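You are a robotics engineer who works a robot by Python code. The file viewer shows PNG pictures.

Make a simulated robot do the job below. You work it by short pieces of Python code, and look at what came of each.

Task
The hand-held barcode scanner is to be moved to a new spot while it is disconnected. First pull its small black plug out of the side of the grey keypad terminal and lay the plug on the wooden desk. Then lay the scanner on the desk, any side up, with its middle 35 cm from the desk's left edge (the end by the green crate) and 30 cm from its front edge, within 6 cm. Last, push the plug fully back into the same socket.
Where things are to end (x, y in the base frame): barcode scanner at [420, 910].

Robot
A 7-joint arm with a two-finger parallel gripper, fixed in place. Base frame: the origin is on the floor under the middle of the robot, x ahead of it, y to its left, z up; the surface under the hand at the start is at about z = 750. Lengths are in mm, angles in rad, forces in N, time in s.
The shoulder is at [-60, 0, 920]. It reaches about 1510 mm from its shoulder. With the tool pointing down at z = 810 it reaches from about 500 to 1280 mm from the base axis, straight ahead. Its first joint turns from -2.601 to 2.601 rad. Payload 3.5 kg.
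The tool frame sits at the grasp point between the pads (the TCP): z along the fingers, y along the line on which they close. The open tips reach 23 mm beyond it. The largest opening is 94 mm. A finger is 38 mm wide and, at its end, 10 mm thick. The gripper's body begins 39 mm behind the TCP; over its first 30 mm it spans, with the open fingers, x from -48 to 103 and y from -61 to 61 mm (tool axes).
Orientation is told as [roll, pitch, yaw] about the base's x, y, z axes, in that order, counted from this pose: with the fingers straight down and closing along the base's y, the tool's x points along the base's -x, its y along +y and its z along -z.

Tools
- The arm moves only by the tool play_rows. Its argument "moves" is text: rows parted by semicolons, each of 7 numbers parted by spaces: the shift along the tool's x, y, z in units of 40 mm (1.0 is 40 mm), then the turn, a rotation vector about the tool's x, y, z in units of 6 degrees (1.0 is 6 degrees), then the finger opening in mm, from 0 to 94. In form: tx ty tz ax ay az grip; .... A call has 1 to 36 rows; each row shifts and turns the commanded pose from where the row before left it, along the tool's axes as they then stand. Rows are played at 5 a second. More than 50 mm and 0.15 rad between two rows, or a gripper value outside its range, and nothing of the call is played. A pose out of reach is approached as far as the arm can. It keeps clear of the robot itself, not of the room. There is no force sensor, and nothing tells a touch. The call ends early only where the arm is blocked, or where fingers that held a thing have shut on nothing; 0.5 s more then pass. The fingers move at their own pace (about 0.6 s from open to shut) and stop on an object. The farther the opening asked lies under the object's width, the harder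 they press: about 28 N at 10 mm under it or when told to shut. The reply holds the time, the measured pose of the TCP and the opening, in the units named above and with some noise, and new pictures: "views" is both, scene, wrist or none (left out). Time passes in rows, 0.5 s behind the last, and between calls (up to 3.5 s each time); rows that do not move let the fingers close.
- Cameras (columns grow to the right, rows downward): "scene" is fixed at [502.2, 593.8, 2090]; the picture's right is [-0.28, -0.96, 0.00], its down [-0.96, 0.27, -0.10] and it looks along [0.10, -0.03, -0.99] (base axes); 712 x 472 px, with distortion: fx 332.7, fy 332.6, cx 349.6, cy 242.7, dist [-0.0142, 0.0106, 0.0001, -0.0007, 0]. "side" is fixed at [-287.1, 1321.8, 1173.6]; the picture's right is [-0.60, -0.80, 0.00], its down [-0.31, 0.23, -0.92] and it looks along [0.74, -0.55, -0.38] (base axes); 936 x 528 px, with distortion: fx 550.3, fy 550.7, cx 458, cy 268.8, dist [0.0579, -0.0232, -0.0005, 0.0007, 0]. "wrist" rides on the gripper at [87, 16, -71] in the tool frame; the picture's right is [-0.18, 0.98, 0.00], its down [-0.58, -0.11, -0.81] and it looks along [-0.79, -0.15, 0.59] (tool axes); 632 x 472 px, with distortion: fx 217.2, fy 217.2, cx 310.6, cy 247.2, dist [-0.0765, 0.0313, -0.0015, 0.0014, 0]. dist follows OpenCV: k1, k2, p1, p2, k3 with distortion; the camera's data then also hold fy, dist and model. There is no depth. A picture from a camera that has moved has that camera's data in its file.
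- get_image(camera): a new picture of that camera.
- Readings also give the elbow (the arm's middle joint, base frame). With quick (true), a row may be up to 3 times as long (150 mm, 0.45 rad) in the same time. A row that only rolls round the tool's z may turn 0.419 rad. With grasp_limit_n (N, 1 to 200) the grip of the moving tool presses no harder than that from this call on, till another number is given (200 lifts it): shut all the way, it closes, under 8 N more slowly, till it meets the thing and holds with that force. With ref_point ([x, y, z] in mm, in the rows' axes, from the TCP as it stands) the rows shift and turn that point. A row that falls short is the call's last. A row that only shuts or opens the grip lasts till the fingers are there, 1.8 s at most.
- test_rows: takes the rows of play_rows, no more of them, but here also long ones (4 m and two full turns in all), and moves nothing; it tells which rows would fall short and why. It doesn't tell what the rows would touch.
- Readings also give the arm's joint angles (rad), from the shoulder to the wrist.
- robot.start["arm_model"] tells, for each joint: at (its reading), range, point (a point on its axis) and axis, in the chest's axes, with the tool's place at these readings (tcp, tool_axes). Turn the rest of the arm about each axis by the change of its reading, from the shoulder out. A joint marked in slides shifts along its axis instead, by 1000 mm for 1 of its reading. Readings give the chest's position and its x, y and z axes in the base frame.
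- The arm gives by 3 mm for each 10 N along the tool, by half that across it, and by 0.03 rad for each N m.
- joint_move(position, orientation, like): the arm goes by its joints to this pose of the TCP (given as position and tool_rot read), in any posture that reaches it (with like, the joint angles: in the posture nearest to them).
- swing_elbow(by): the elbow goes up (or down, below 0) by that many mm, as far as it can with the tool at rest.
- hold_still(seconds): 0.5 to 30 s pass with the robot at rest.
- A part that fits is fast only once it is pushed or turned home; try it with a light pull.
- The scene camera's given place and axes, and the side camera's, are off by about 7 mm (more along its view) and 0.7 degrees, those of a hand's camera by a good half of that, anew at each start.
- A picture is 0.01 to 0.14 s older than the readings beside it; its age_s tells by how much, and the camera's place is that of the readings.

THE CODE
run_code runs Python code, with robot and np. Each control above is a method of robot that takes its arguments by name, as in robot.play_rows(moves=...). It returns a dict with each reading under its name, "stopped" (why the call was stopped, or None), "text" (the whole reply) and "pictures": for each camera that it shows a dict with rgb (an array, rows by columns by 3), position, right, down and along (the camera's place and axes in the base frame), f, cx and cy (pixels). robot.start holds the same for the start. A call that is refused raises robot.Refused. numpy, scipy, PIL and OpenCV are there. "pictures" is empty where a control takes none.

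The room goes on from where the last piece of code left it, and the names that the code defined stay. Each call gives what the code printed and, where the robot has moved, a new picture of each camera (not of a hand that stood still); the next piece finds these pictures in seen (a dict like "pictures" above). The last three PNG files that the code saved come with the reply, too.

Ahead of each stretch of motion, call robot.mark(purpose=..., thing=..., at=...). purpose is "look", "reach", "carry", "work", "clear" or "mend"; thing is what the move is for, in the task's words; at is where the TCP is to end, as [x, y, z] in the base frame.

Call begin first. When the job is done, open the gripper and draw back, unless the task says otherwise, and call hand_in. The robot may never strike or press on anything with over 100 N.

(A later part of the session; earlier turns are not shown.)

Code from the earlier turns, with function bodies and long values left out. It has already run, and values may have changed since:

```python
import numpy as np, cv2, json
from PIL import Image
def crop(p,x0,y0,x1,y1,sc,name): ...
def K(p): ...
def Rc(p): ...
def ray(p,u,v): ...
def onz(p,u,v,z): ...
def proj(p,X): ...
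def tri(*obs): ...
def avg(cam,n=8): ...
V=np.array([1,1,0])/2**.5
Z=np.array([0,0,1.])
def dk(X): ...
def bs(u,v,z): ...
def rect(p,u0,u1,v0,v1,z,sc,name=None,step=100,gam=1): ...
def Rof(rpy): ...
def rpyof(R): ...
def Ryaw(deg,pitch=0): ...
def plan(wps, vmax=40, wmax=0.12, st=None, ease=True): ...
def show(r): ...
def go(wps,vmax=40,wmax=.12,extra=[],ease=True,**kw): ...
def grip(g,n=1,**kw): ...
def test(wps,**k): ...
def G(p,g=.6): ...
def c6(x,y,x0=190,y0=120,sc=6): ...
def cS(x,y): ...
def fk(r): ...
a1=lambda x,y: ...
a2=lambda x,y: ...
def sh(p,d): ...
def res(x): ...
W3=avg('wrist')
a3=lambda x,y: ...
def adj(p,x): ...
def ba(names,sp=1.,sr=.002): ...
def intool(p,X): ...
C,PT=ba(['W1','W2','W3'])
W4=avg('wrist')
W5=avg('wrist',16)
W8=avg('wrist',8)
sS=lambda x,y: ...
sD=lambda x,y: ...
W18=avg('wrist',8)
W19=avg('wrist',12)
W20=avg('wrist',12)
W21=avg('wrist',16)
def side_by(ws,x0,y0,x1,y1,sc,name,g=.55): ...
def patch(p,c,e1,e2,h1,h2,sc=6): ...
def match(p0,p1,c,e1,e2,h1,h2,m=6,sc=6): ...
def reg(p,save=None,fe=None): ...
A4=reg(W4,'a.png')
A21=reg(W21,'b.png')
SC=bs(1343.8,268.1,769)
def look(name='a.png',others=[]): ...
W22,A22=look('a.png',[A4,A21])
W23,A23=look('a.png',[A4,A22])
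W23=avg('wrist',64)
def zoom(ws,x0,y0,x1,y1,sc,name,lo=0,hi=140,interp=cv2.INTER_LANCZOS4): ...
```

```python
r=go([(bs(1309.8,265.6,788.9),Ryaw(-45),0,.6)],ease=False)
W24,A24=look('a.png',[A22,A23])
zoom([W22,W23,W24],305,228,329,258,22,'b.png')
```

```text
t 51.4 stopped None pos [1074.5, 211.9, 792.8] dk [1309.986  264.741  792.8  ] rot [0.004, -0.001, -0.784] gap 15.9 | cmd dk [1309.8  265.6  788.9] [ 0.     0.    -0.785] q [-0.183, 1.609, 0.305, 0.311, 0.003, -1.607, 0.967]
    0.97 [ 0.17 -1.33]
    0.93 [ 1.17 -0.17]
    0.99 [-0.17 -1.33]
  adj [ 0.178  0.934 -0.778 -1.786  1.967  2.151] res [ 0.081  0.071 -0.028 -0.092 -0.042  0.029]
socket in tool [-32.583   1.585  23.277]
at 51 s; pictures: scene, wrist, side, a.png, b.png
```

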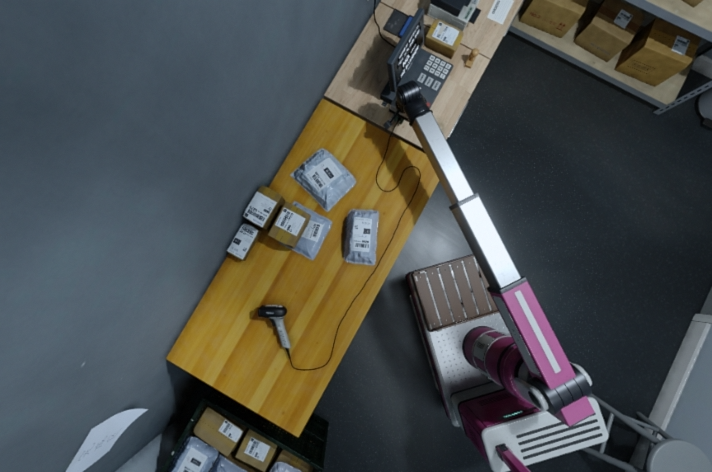

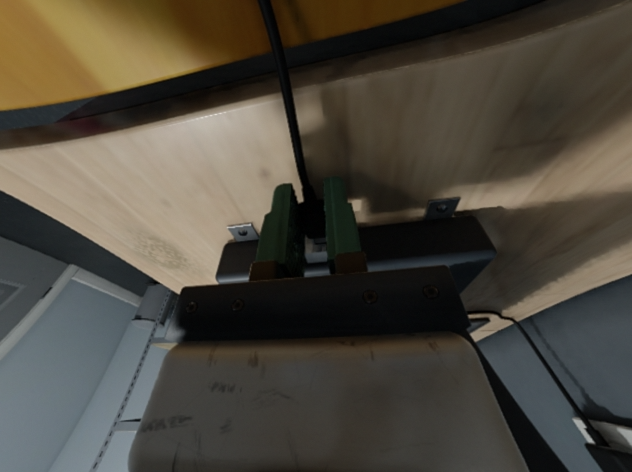

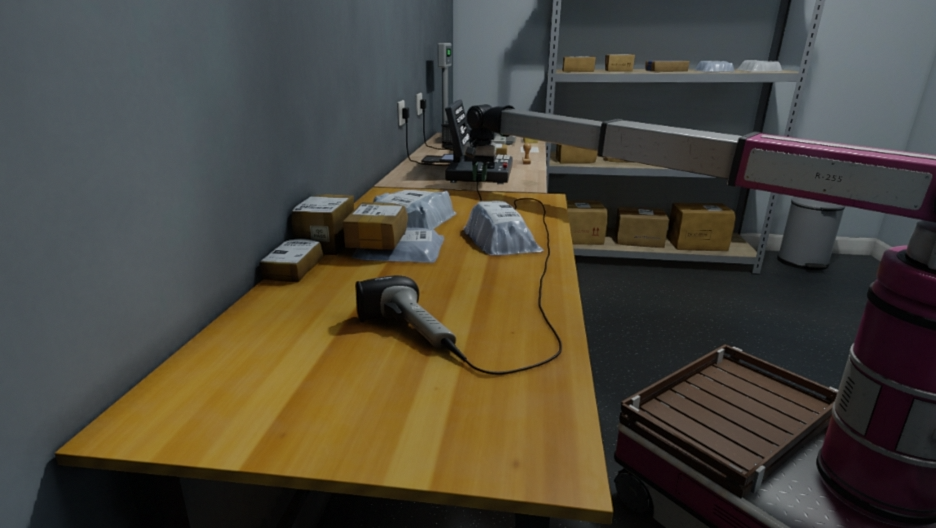

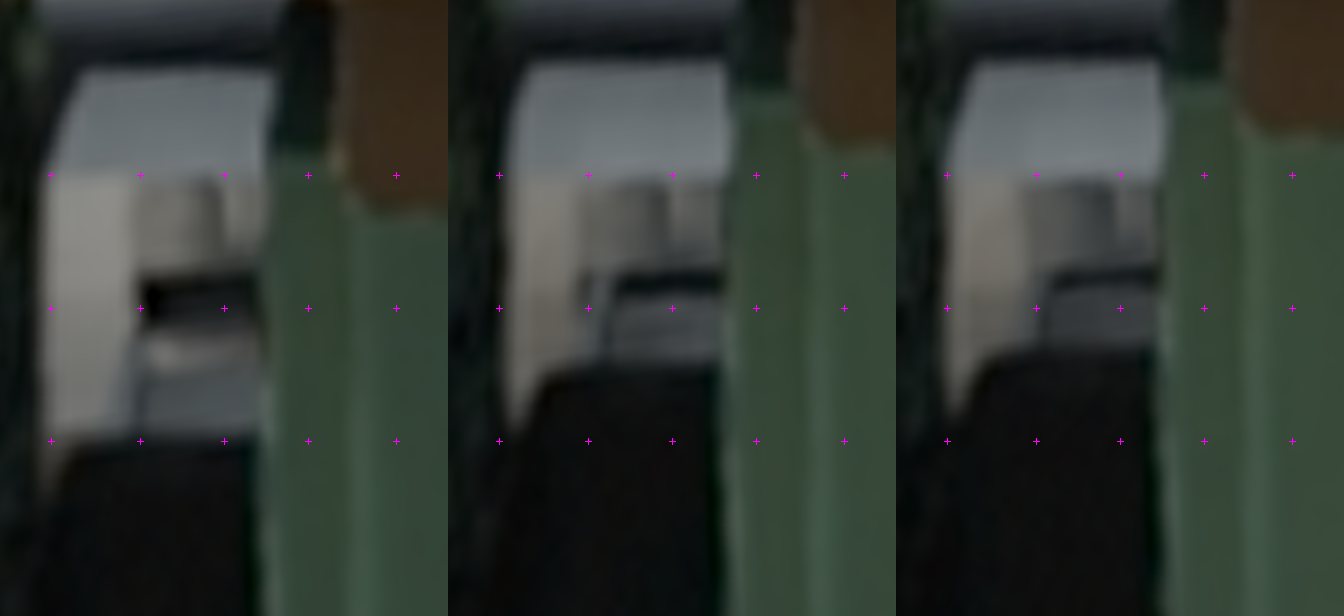

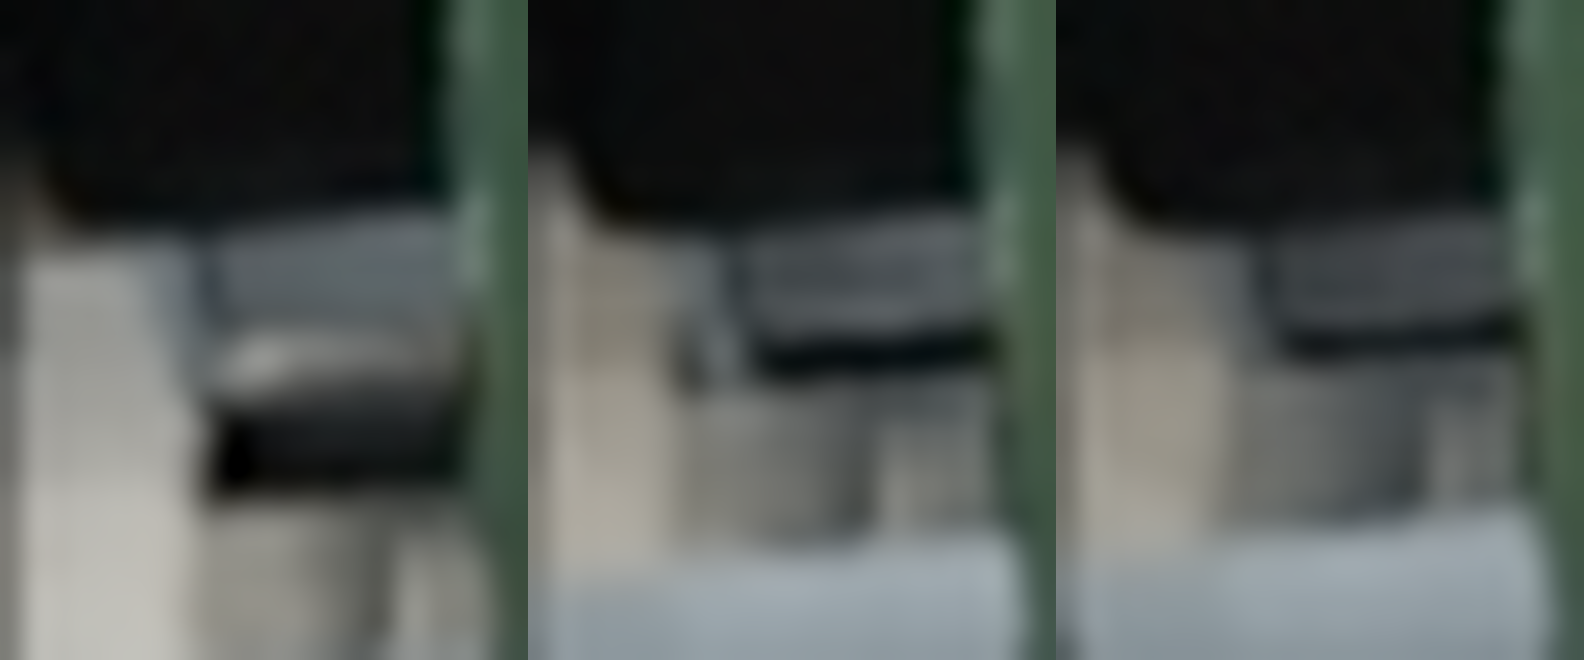

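```python
r=go([(bs(1321,265.8,789.2),Ryaw(-45),0,3)])
W25,A25=look('a.png',[A4,A24])
side_by([W4,W24,W25],298,190,338,280,12,'b.png',g=.45)
```

```text
t 52.7 stopped None pos [1079.0, 209.4, 792.6] dk [1314.936  266.155  792.6  ] rot [0.003, 0.012, -0.784] gap 15.9 | cmd dk [1321.   265.8  789.2] [ 0.     0.    -0.785] q [-0.178, 1.609, 0.307, 0.312, 0.01, -1.614, 0.963]
    0.97 [-0.17  0.67]
    0.99 [0.   1.33]
    0.99 [-0.33  0.5 ]
  adj [ 0.567 -0.922 -0.486 -0.621  0.505  0.41 ] res [-0.015 -0.026 -0.013 -0.005  0.021  0.039]
socket in tool [-27.826   1.32   23.283]
at 53 s; pictures: scene, wrist, side, a.png, b.png
```

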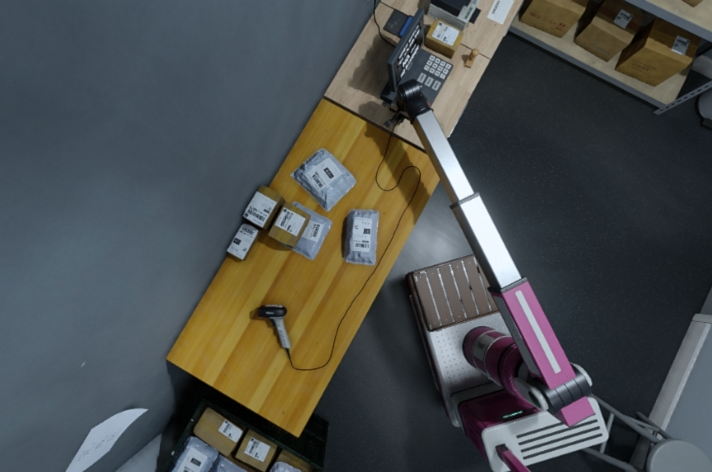

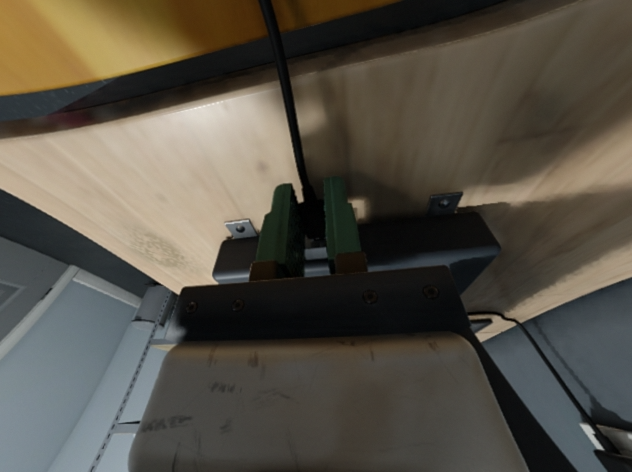

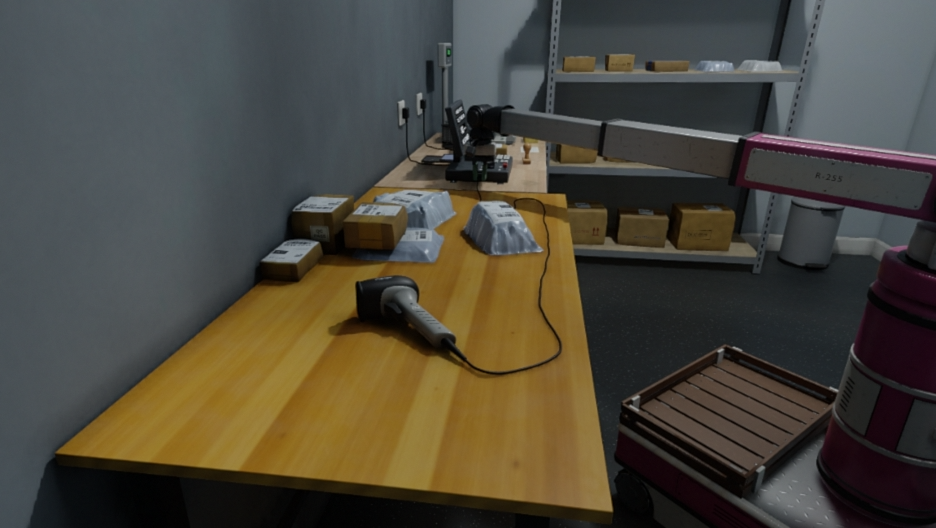

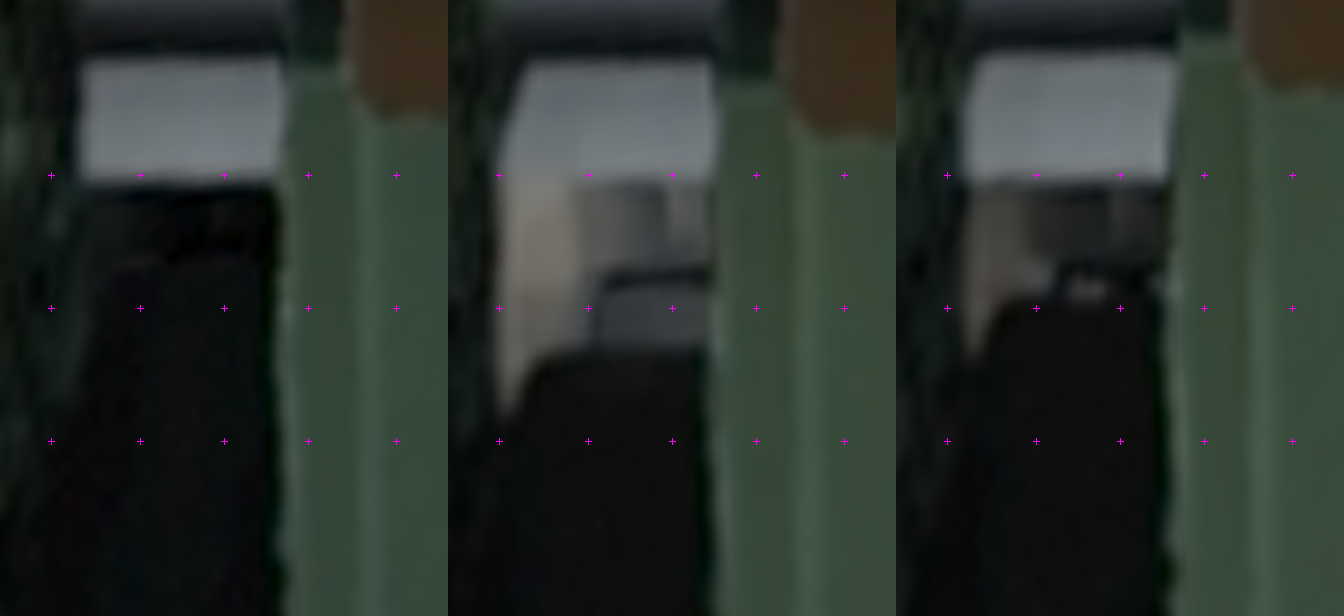

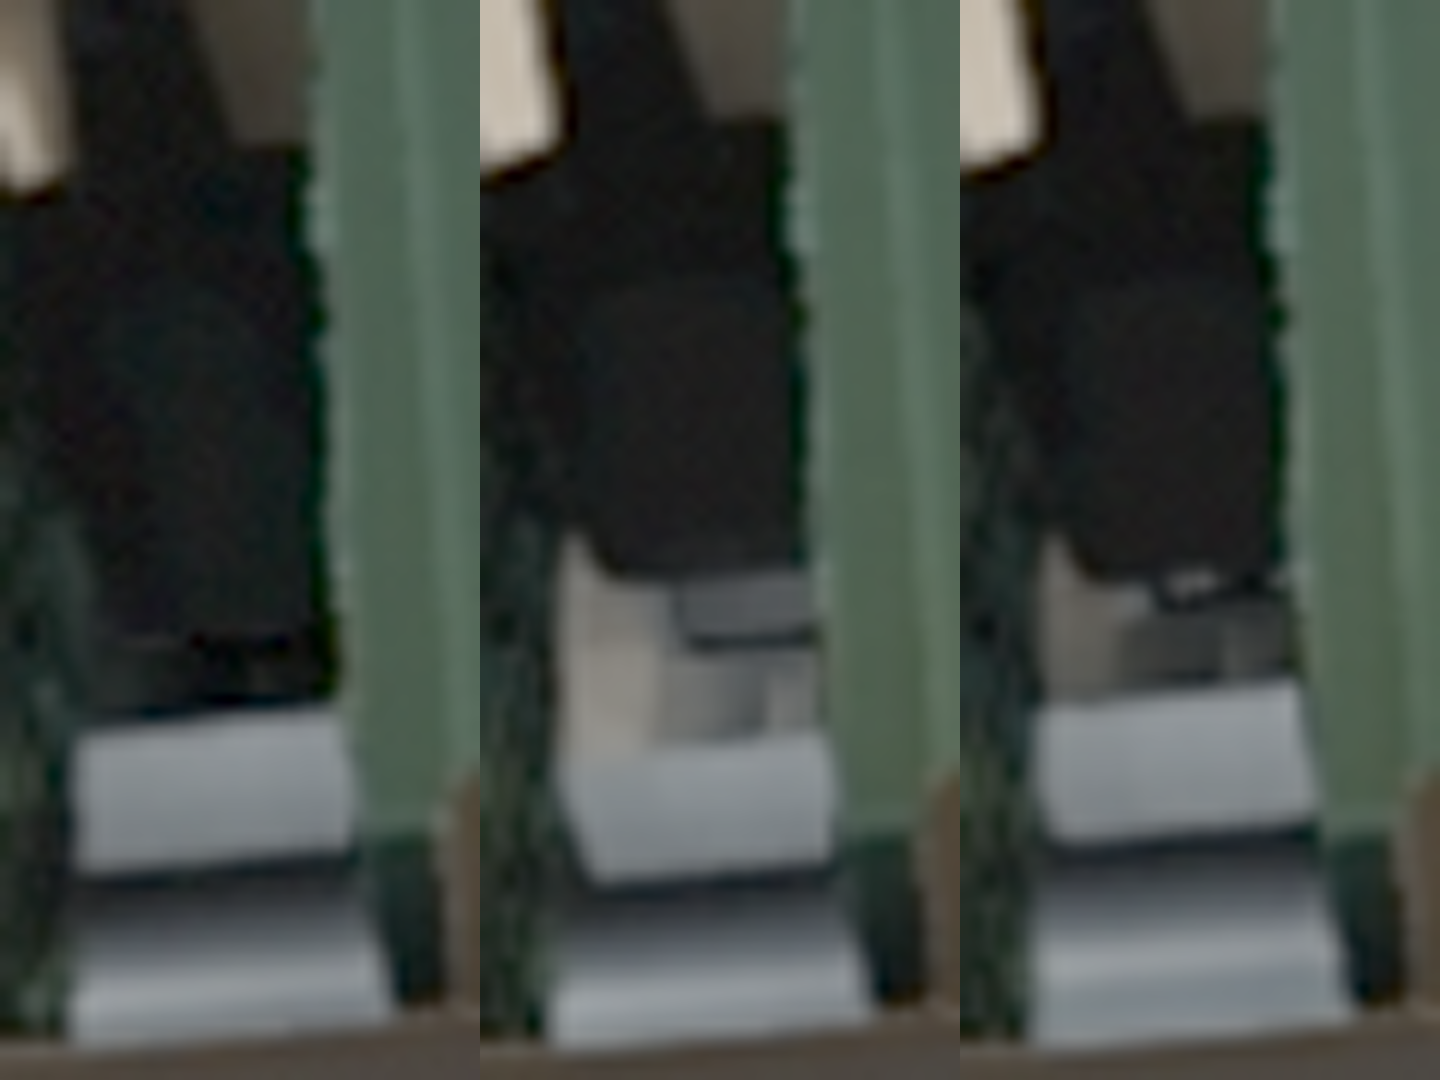

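```python
i1=rect(C['W1'],1290,1370,245,300,746,12,step=10,gam=.6)
i2=rect(C['W2'],1290,1370,245,300,746,12,step=10,gam=.6)
Image.fromarray(np.vstack([i1,i2])).save('a.png')
rect(W18,1140,1220,250,295,746,16,'b.png',step=10,gam=.6)
side_by([W3,W8,W19],292,178,336,250,12,'c.png',g=.4)
```

```text
at 53 s; pictures: a.png, b.png, c.png
```

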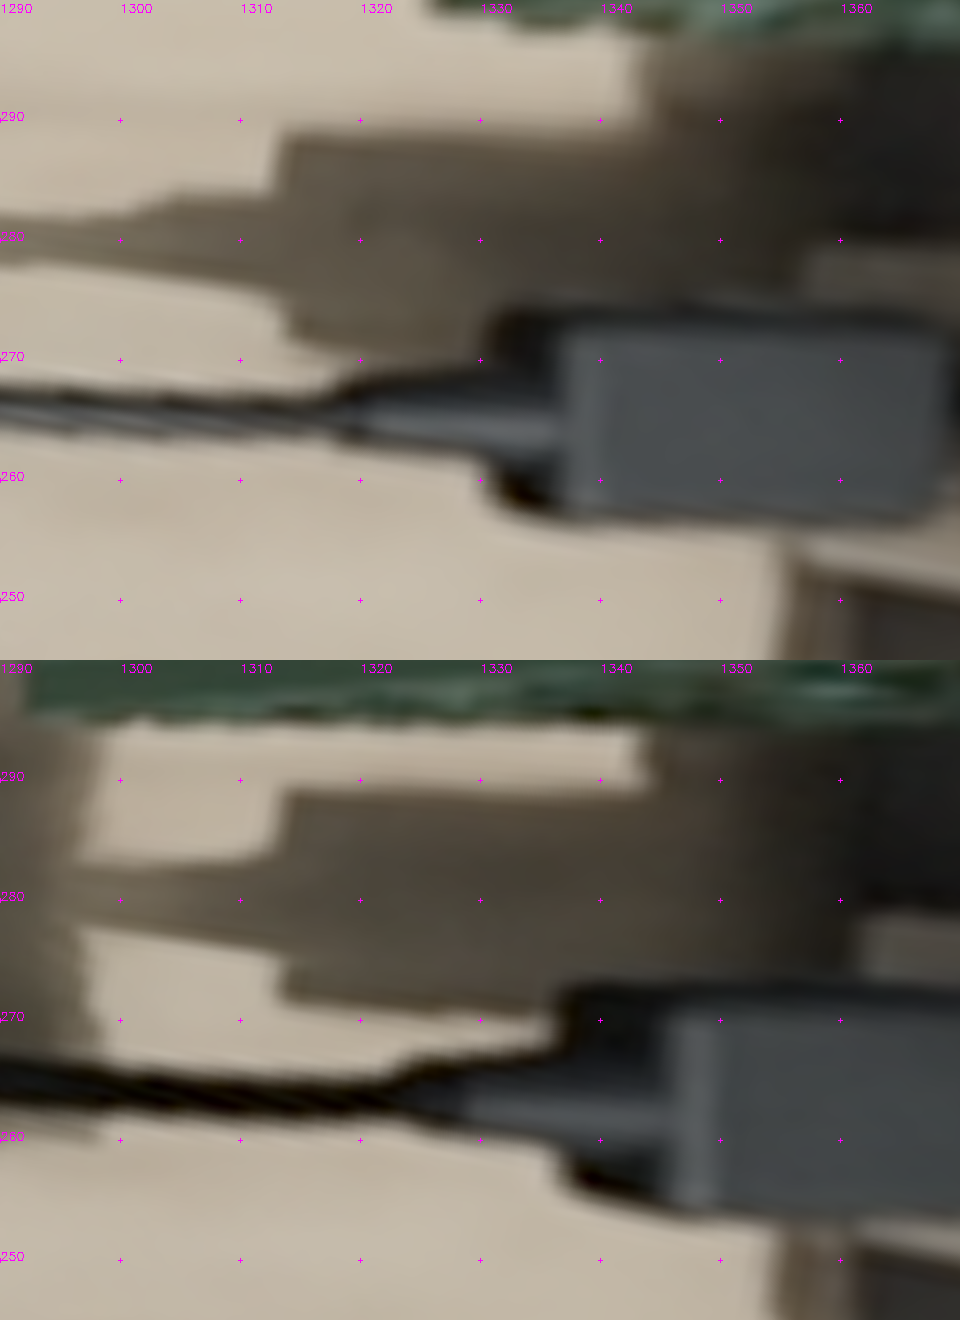

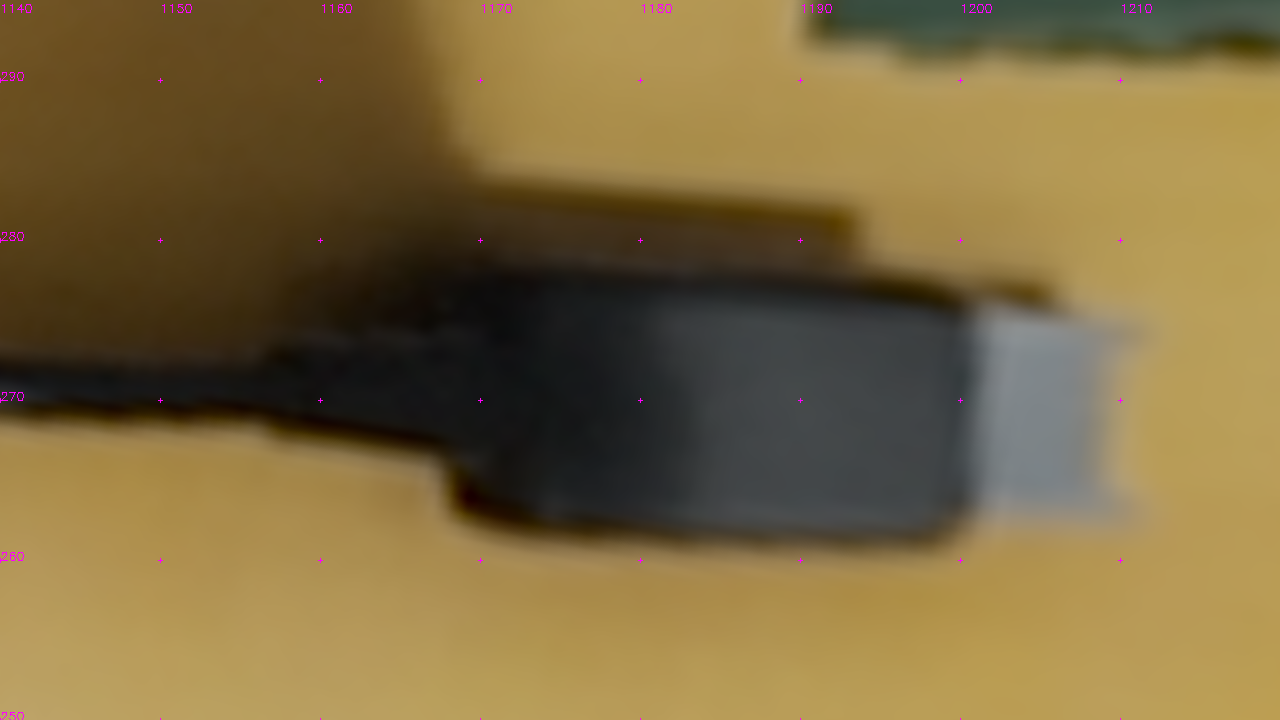

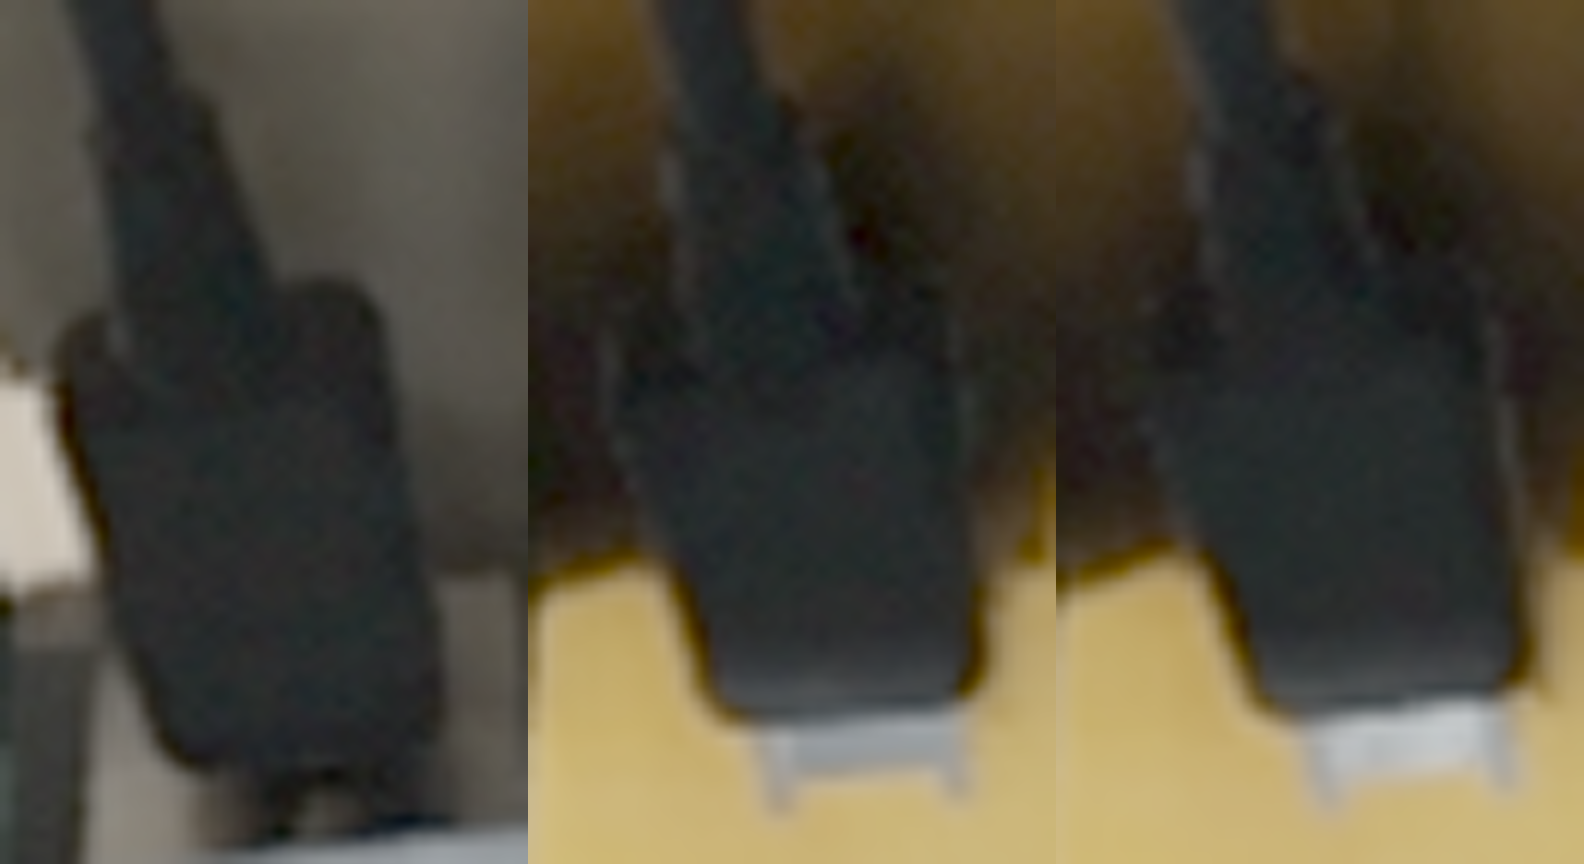

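```python
r=go([(bs(1316.5,265.8,787.6),Ryaw(-45,-4),0,3),(bs(1320,265.8,787.6),Ryaw(-45,-4),0,2)],wmax=.02)
W26,A26=look('a.png',[A4,A25])
side_by([W4,W25,W26],298,190,338,280,12,'b.png',g=.45)
```

```text
t 54.5 stopped None pos [1079.7, 207.2, 789.2] dk [1316.986  265.094  789.2  ] rot [-0.001, -0.06, -0.782] gap 15.9 | cmd dk [1320.   265.8  787.6] [ 0.    -0.07  -0.785] q [-0.187, 1.607, 0.304, 0.309, -0.049, -1.574, 0.969]
    0.95 [-0.83  0.17]
    0.92 [0.   0.33]
    0.99 [-1.33  1.17]
  adj [ 0.419  0.265 -0.067 -2.756  2.328  0.504] res [ 0.143  0.007 -0.044 -0.061 -0.106  0.077]
socket in tool [-25.26    1.362  22.47 ]
at 55 s; pictures: scene, wrist, side, a.png, b.png
```

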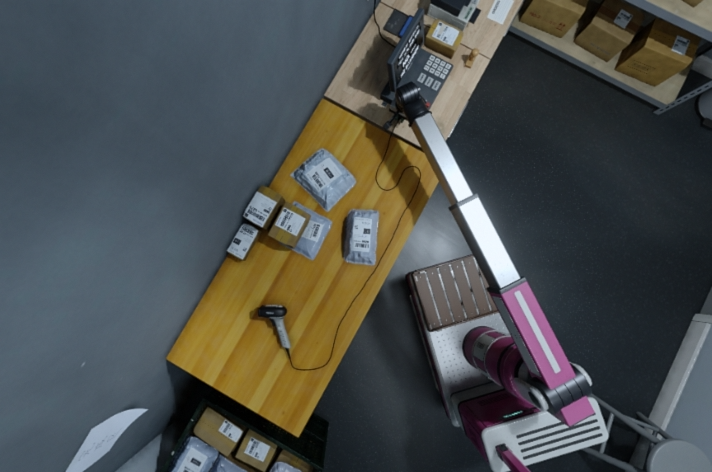

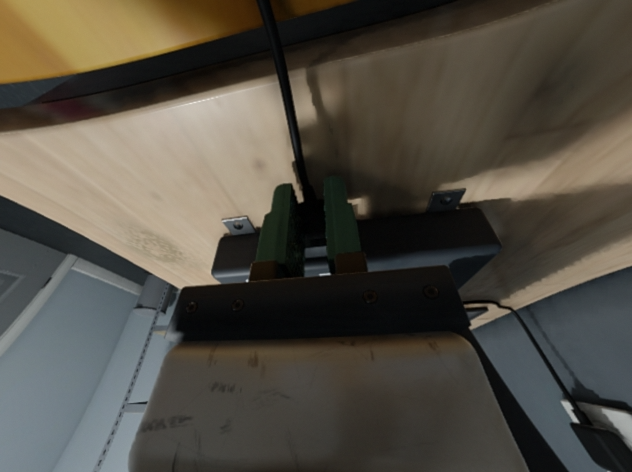

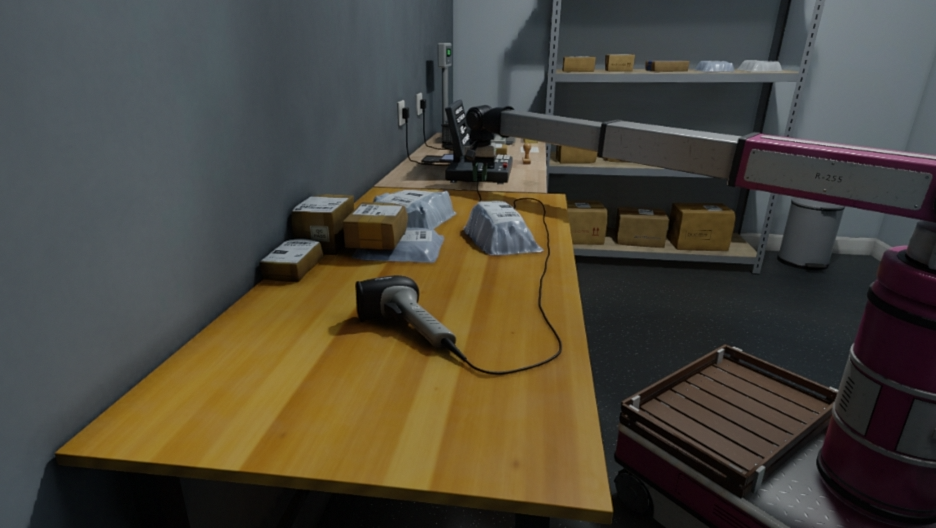

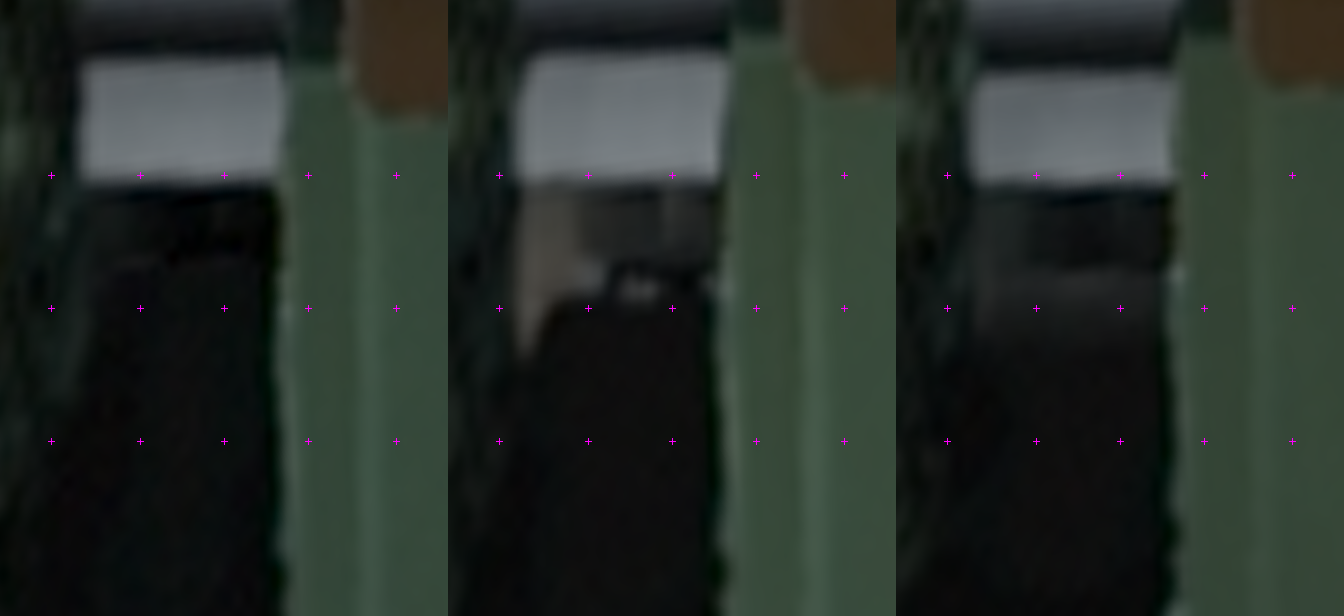

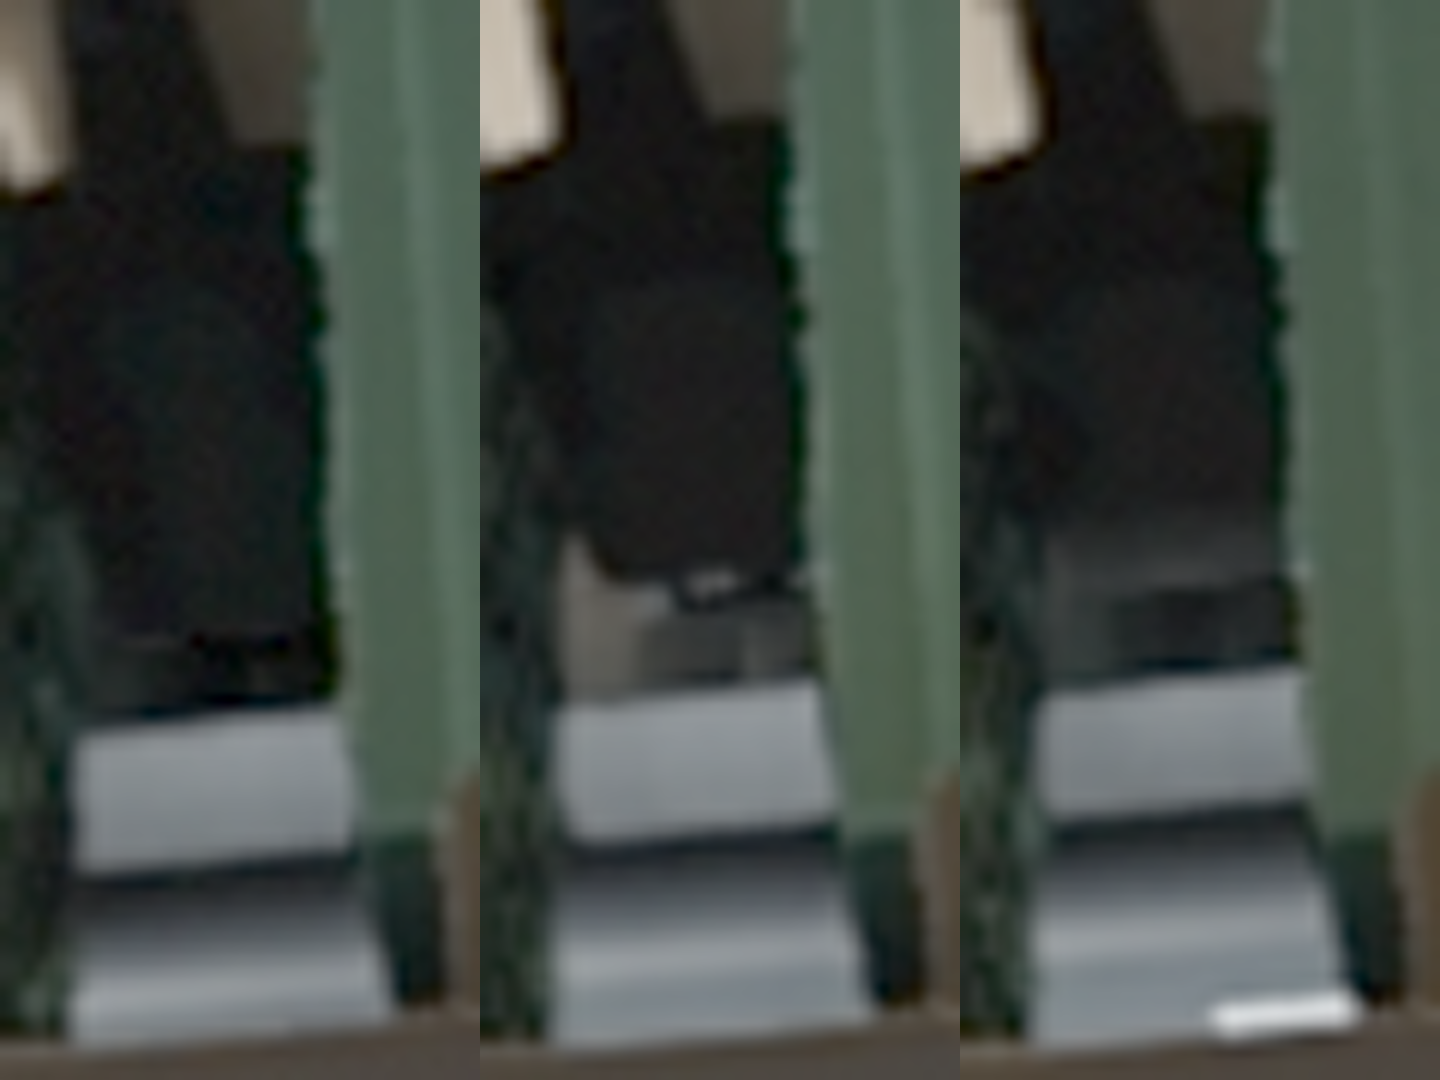

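```python
r=go([(bs(1323.5,265.8,787.6),Ryaw(-45,-4),0,1.5)],wmax=.02,ease=False)
W27,A27=look('a.png',[A4,A26])
side_by([W4,W26,W27],298,190,338,280,12,'b.png',g=.45)
```

```text
t 55.3 stopped None pos [1079.8, 206.8, 789.7] dk [1317.34   264.882  789.7  ] rot [0.0, -0.06, -0.782] gap 15.9 | cmd dk [1323.5  265.8  787.6] [ 0.    -0.07  -0.785] q [-0.185, 1.607, 0.305, 0.309, -0.049, -1.573, 0.965]
    0.97 [1.5 0. ]
    0.94 [1.67 1.17]
    0.99 [ 1.67 -0.33]
  adj [-0.724 -0.338 -0.694 -0.392  1.066 -0.77 ] res [ 0.072  0.057 -0.021 -0.033 -0.065 -0.036]
socket in tool [-23.416   1.467  22.433]
at 55 s; pictures: scene, wrist, side, a.png, b.png
```

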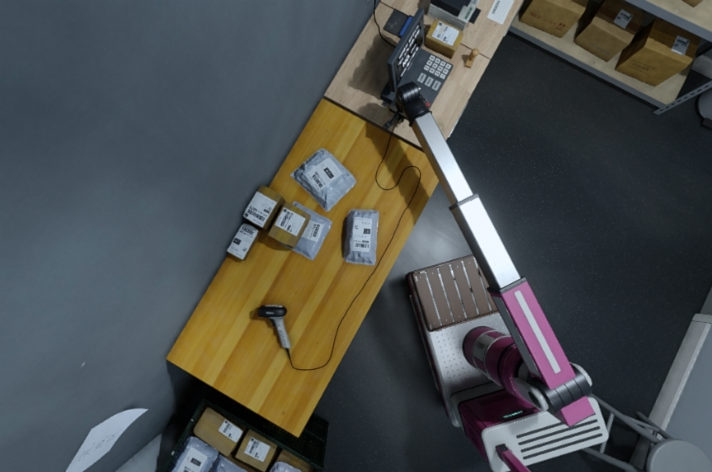

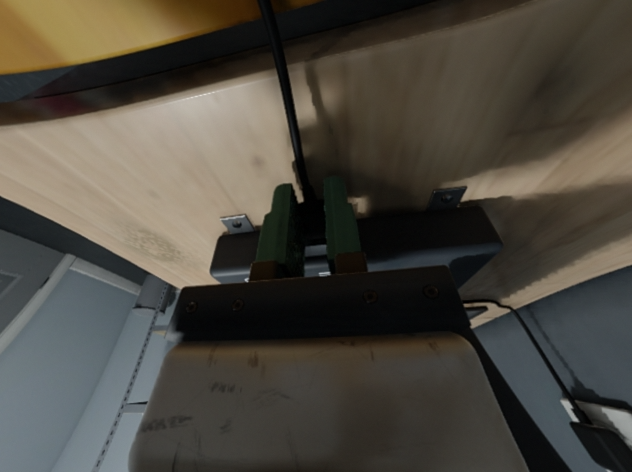

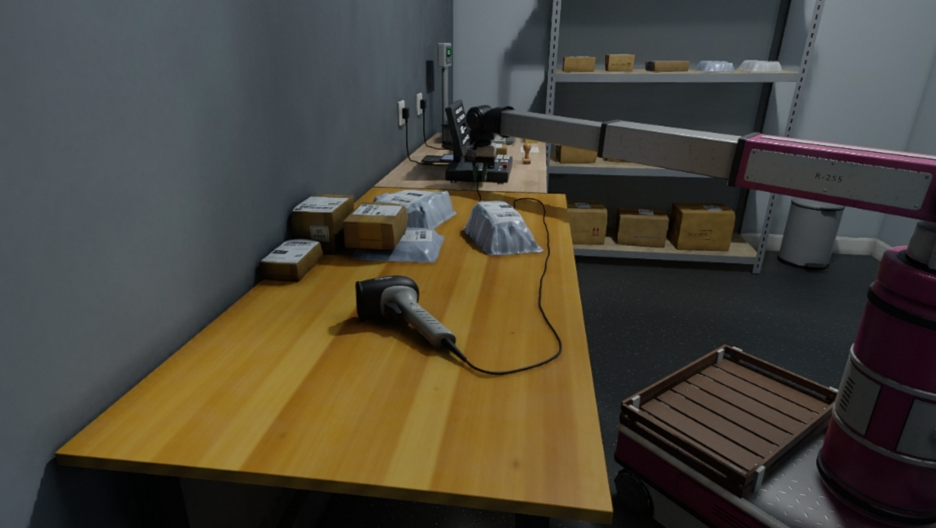

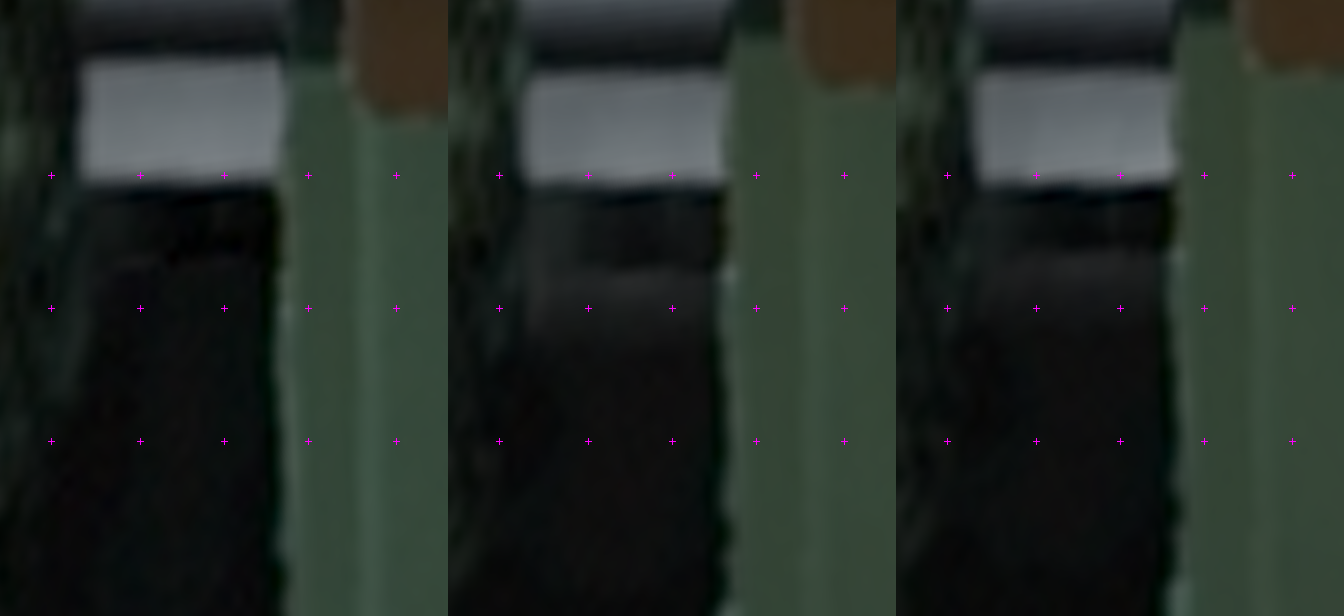

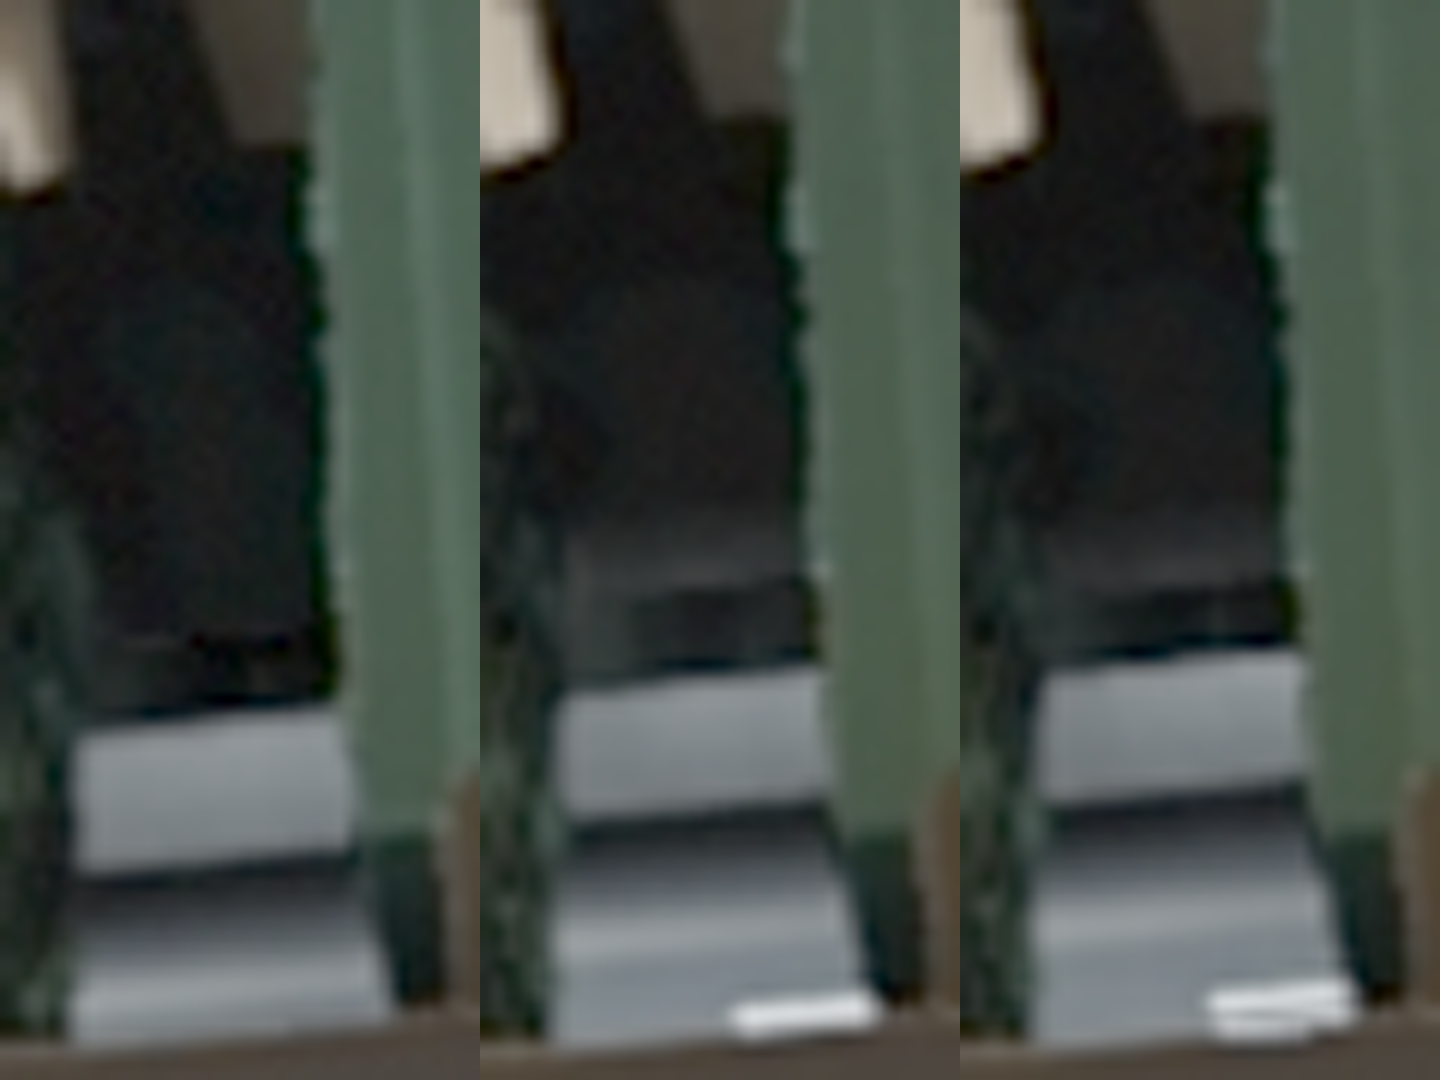

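```python
r=go([(bs(1324.8,265.8,787.6),Ryaw(-45,-4),0,1.5)],wmax=.02,ease=False)
W28,A28=look('a.png',[A4,A27])
r=go([(bs(1316.2,265.8,787.6),Ryaw(-45,-4),0,3)],wmax=.02,ease=False)
W29,A29=look('a.png',[A4,A28])
side_by([W4,W27,W28,W29],300,190,334,280,11,'b.png',g=.45)
```

```text
t 55.8 stopped None pos [1079.9, 206.7, 789.9] dk [1317.481  264.882  789.9  ] rot [0.001, -0.056, -0.781] gap 15.9 | cmd dk [1324.8  265.8  787.6] [ 0.    -0.07  -0.785] q [-0.185, 1.607, 0.305, 0.309, -0.045, -1.576, 0.965]
    0.97 [1.17 0.  ]
    0.95 [2.17 2.17]
    0.99 [ 1.   -0.33]
  adj [-0.099 -0.631 -1.36  -2.116  2.741  0.919] res [ 0.104  0.104 -0.046 -0.1   -0.072 -0.006]
socket in tool [-23.295   1.37   22.417]
t 56.6 stopped None pos [1079.7, 206.8, 789.6] dk [1317.269  264.811  789.6  ] rot [0.004, -0.069, -0.781] gap 15.9 | cmd dk [1316.2  265.8  787.6] [ 0.    -0.07  -0.785] q [-0.187, 1.607, 0.304, 0.309, -0.052, -1.567, 0.965]
    0.97 [-0.67  0.33]
    0.93 [ 0.   -0.17]
    0.99 [-1.    1.17]
  adj [-0.092  0.213  0.335 -1.741  1.505  0.849] res [ 0.065  0.04  -0.018 -0.054 -0.049  0.029]
socket in tool [-23.27    1.468  22.408]
at 57 s; pictures: scene, wrist, side, a.png, b.png
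```

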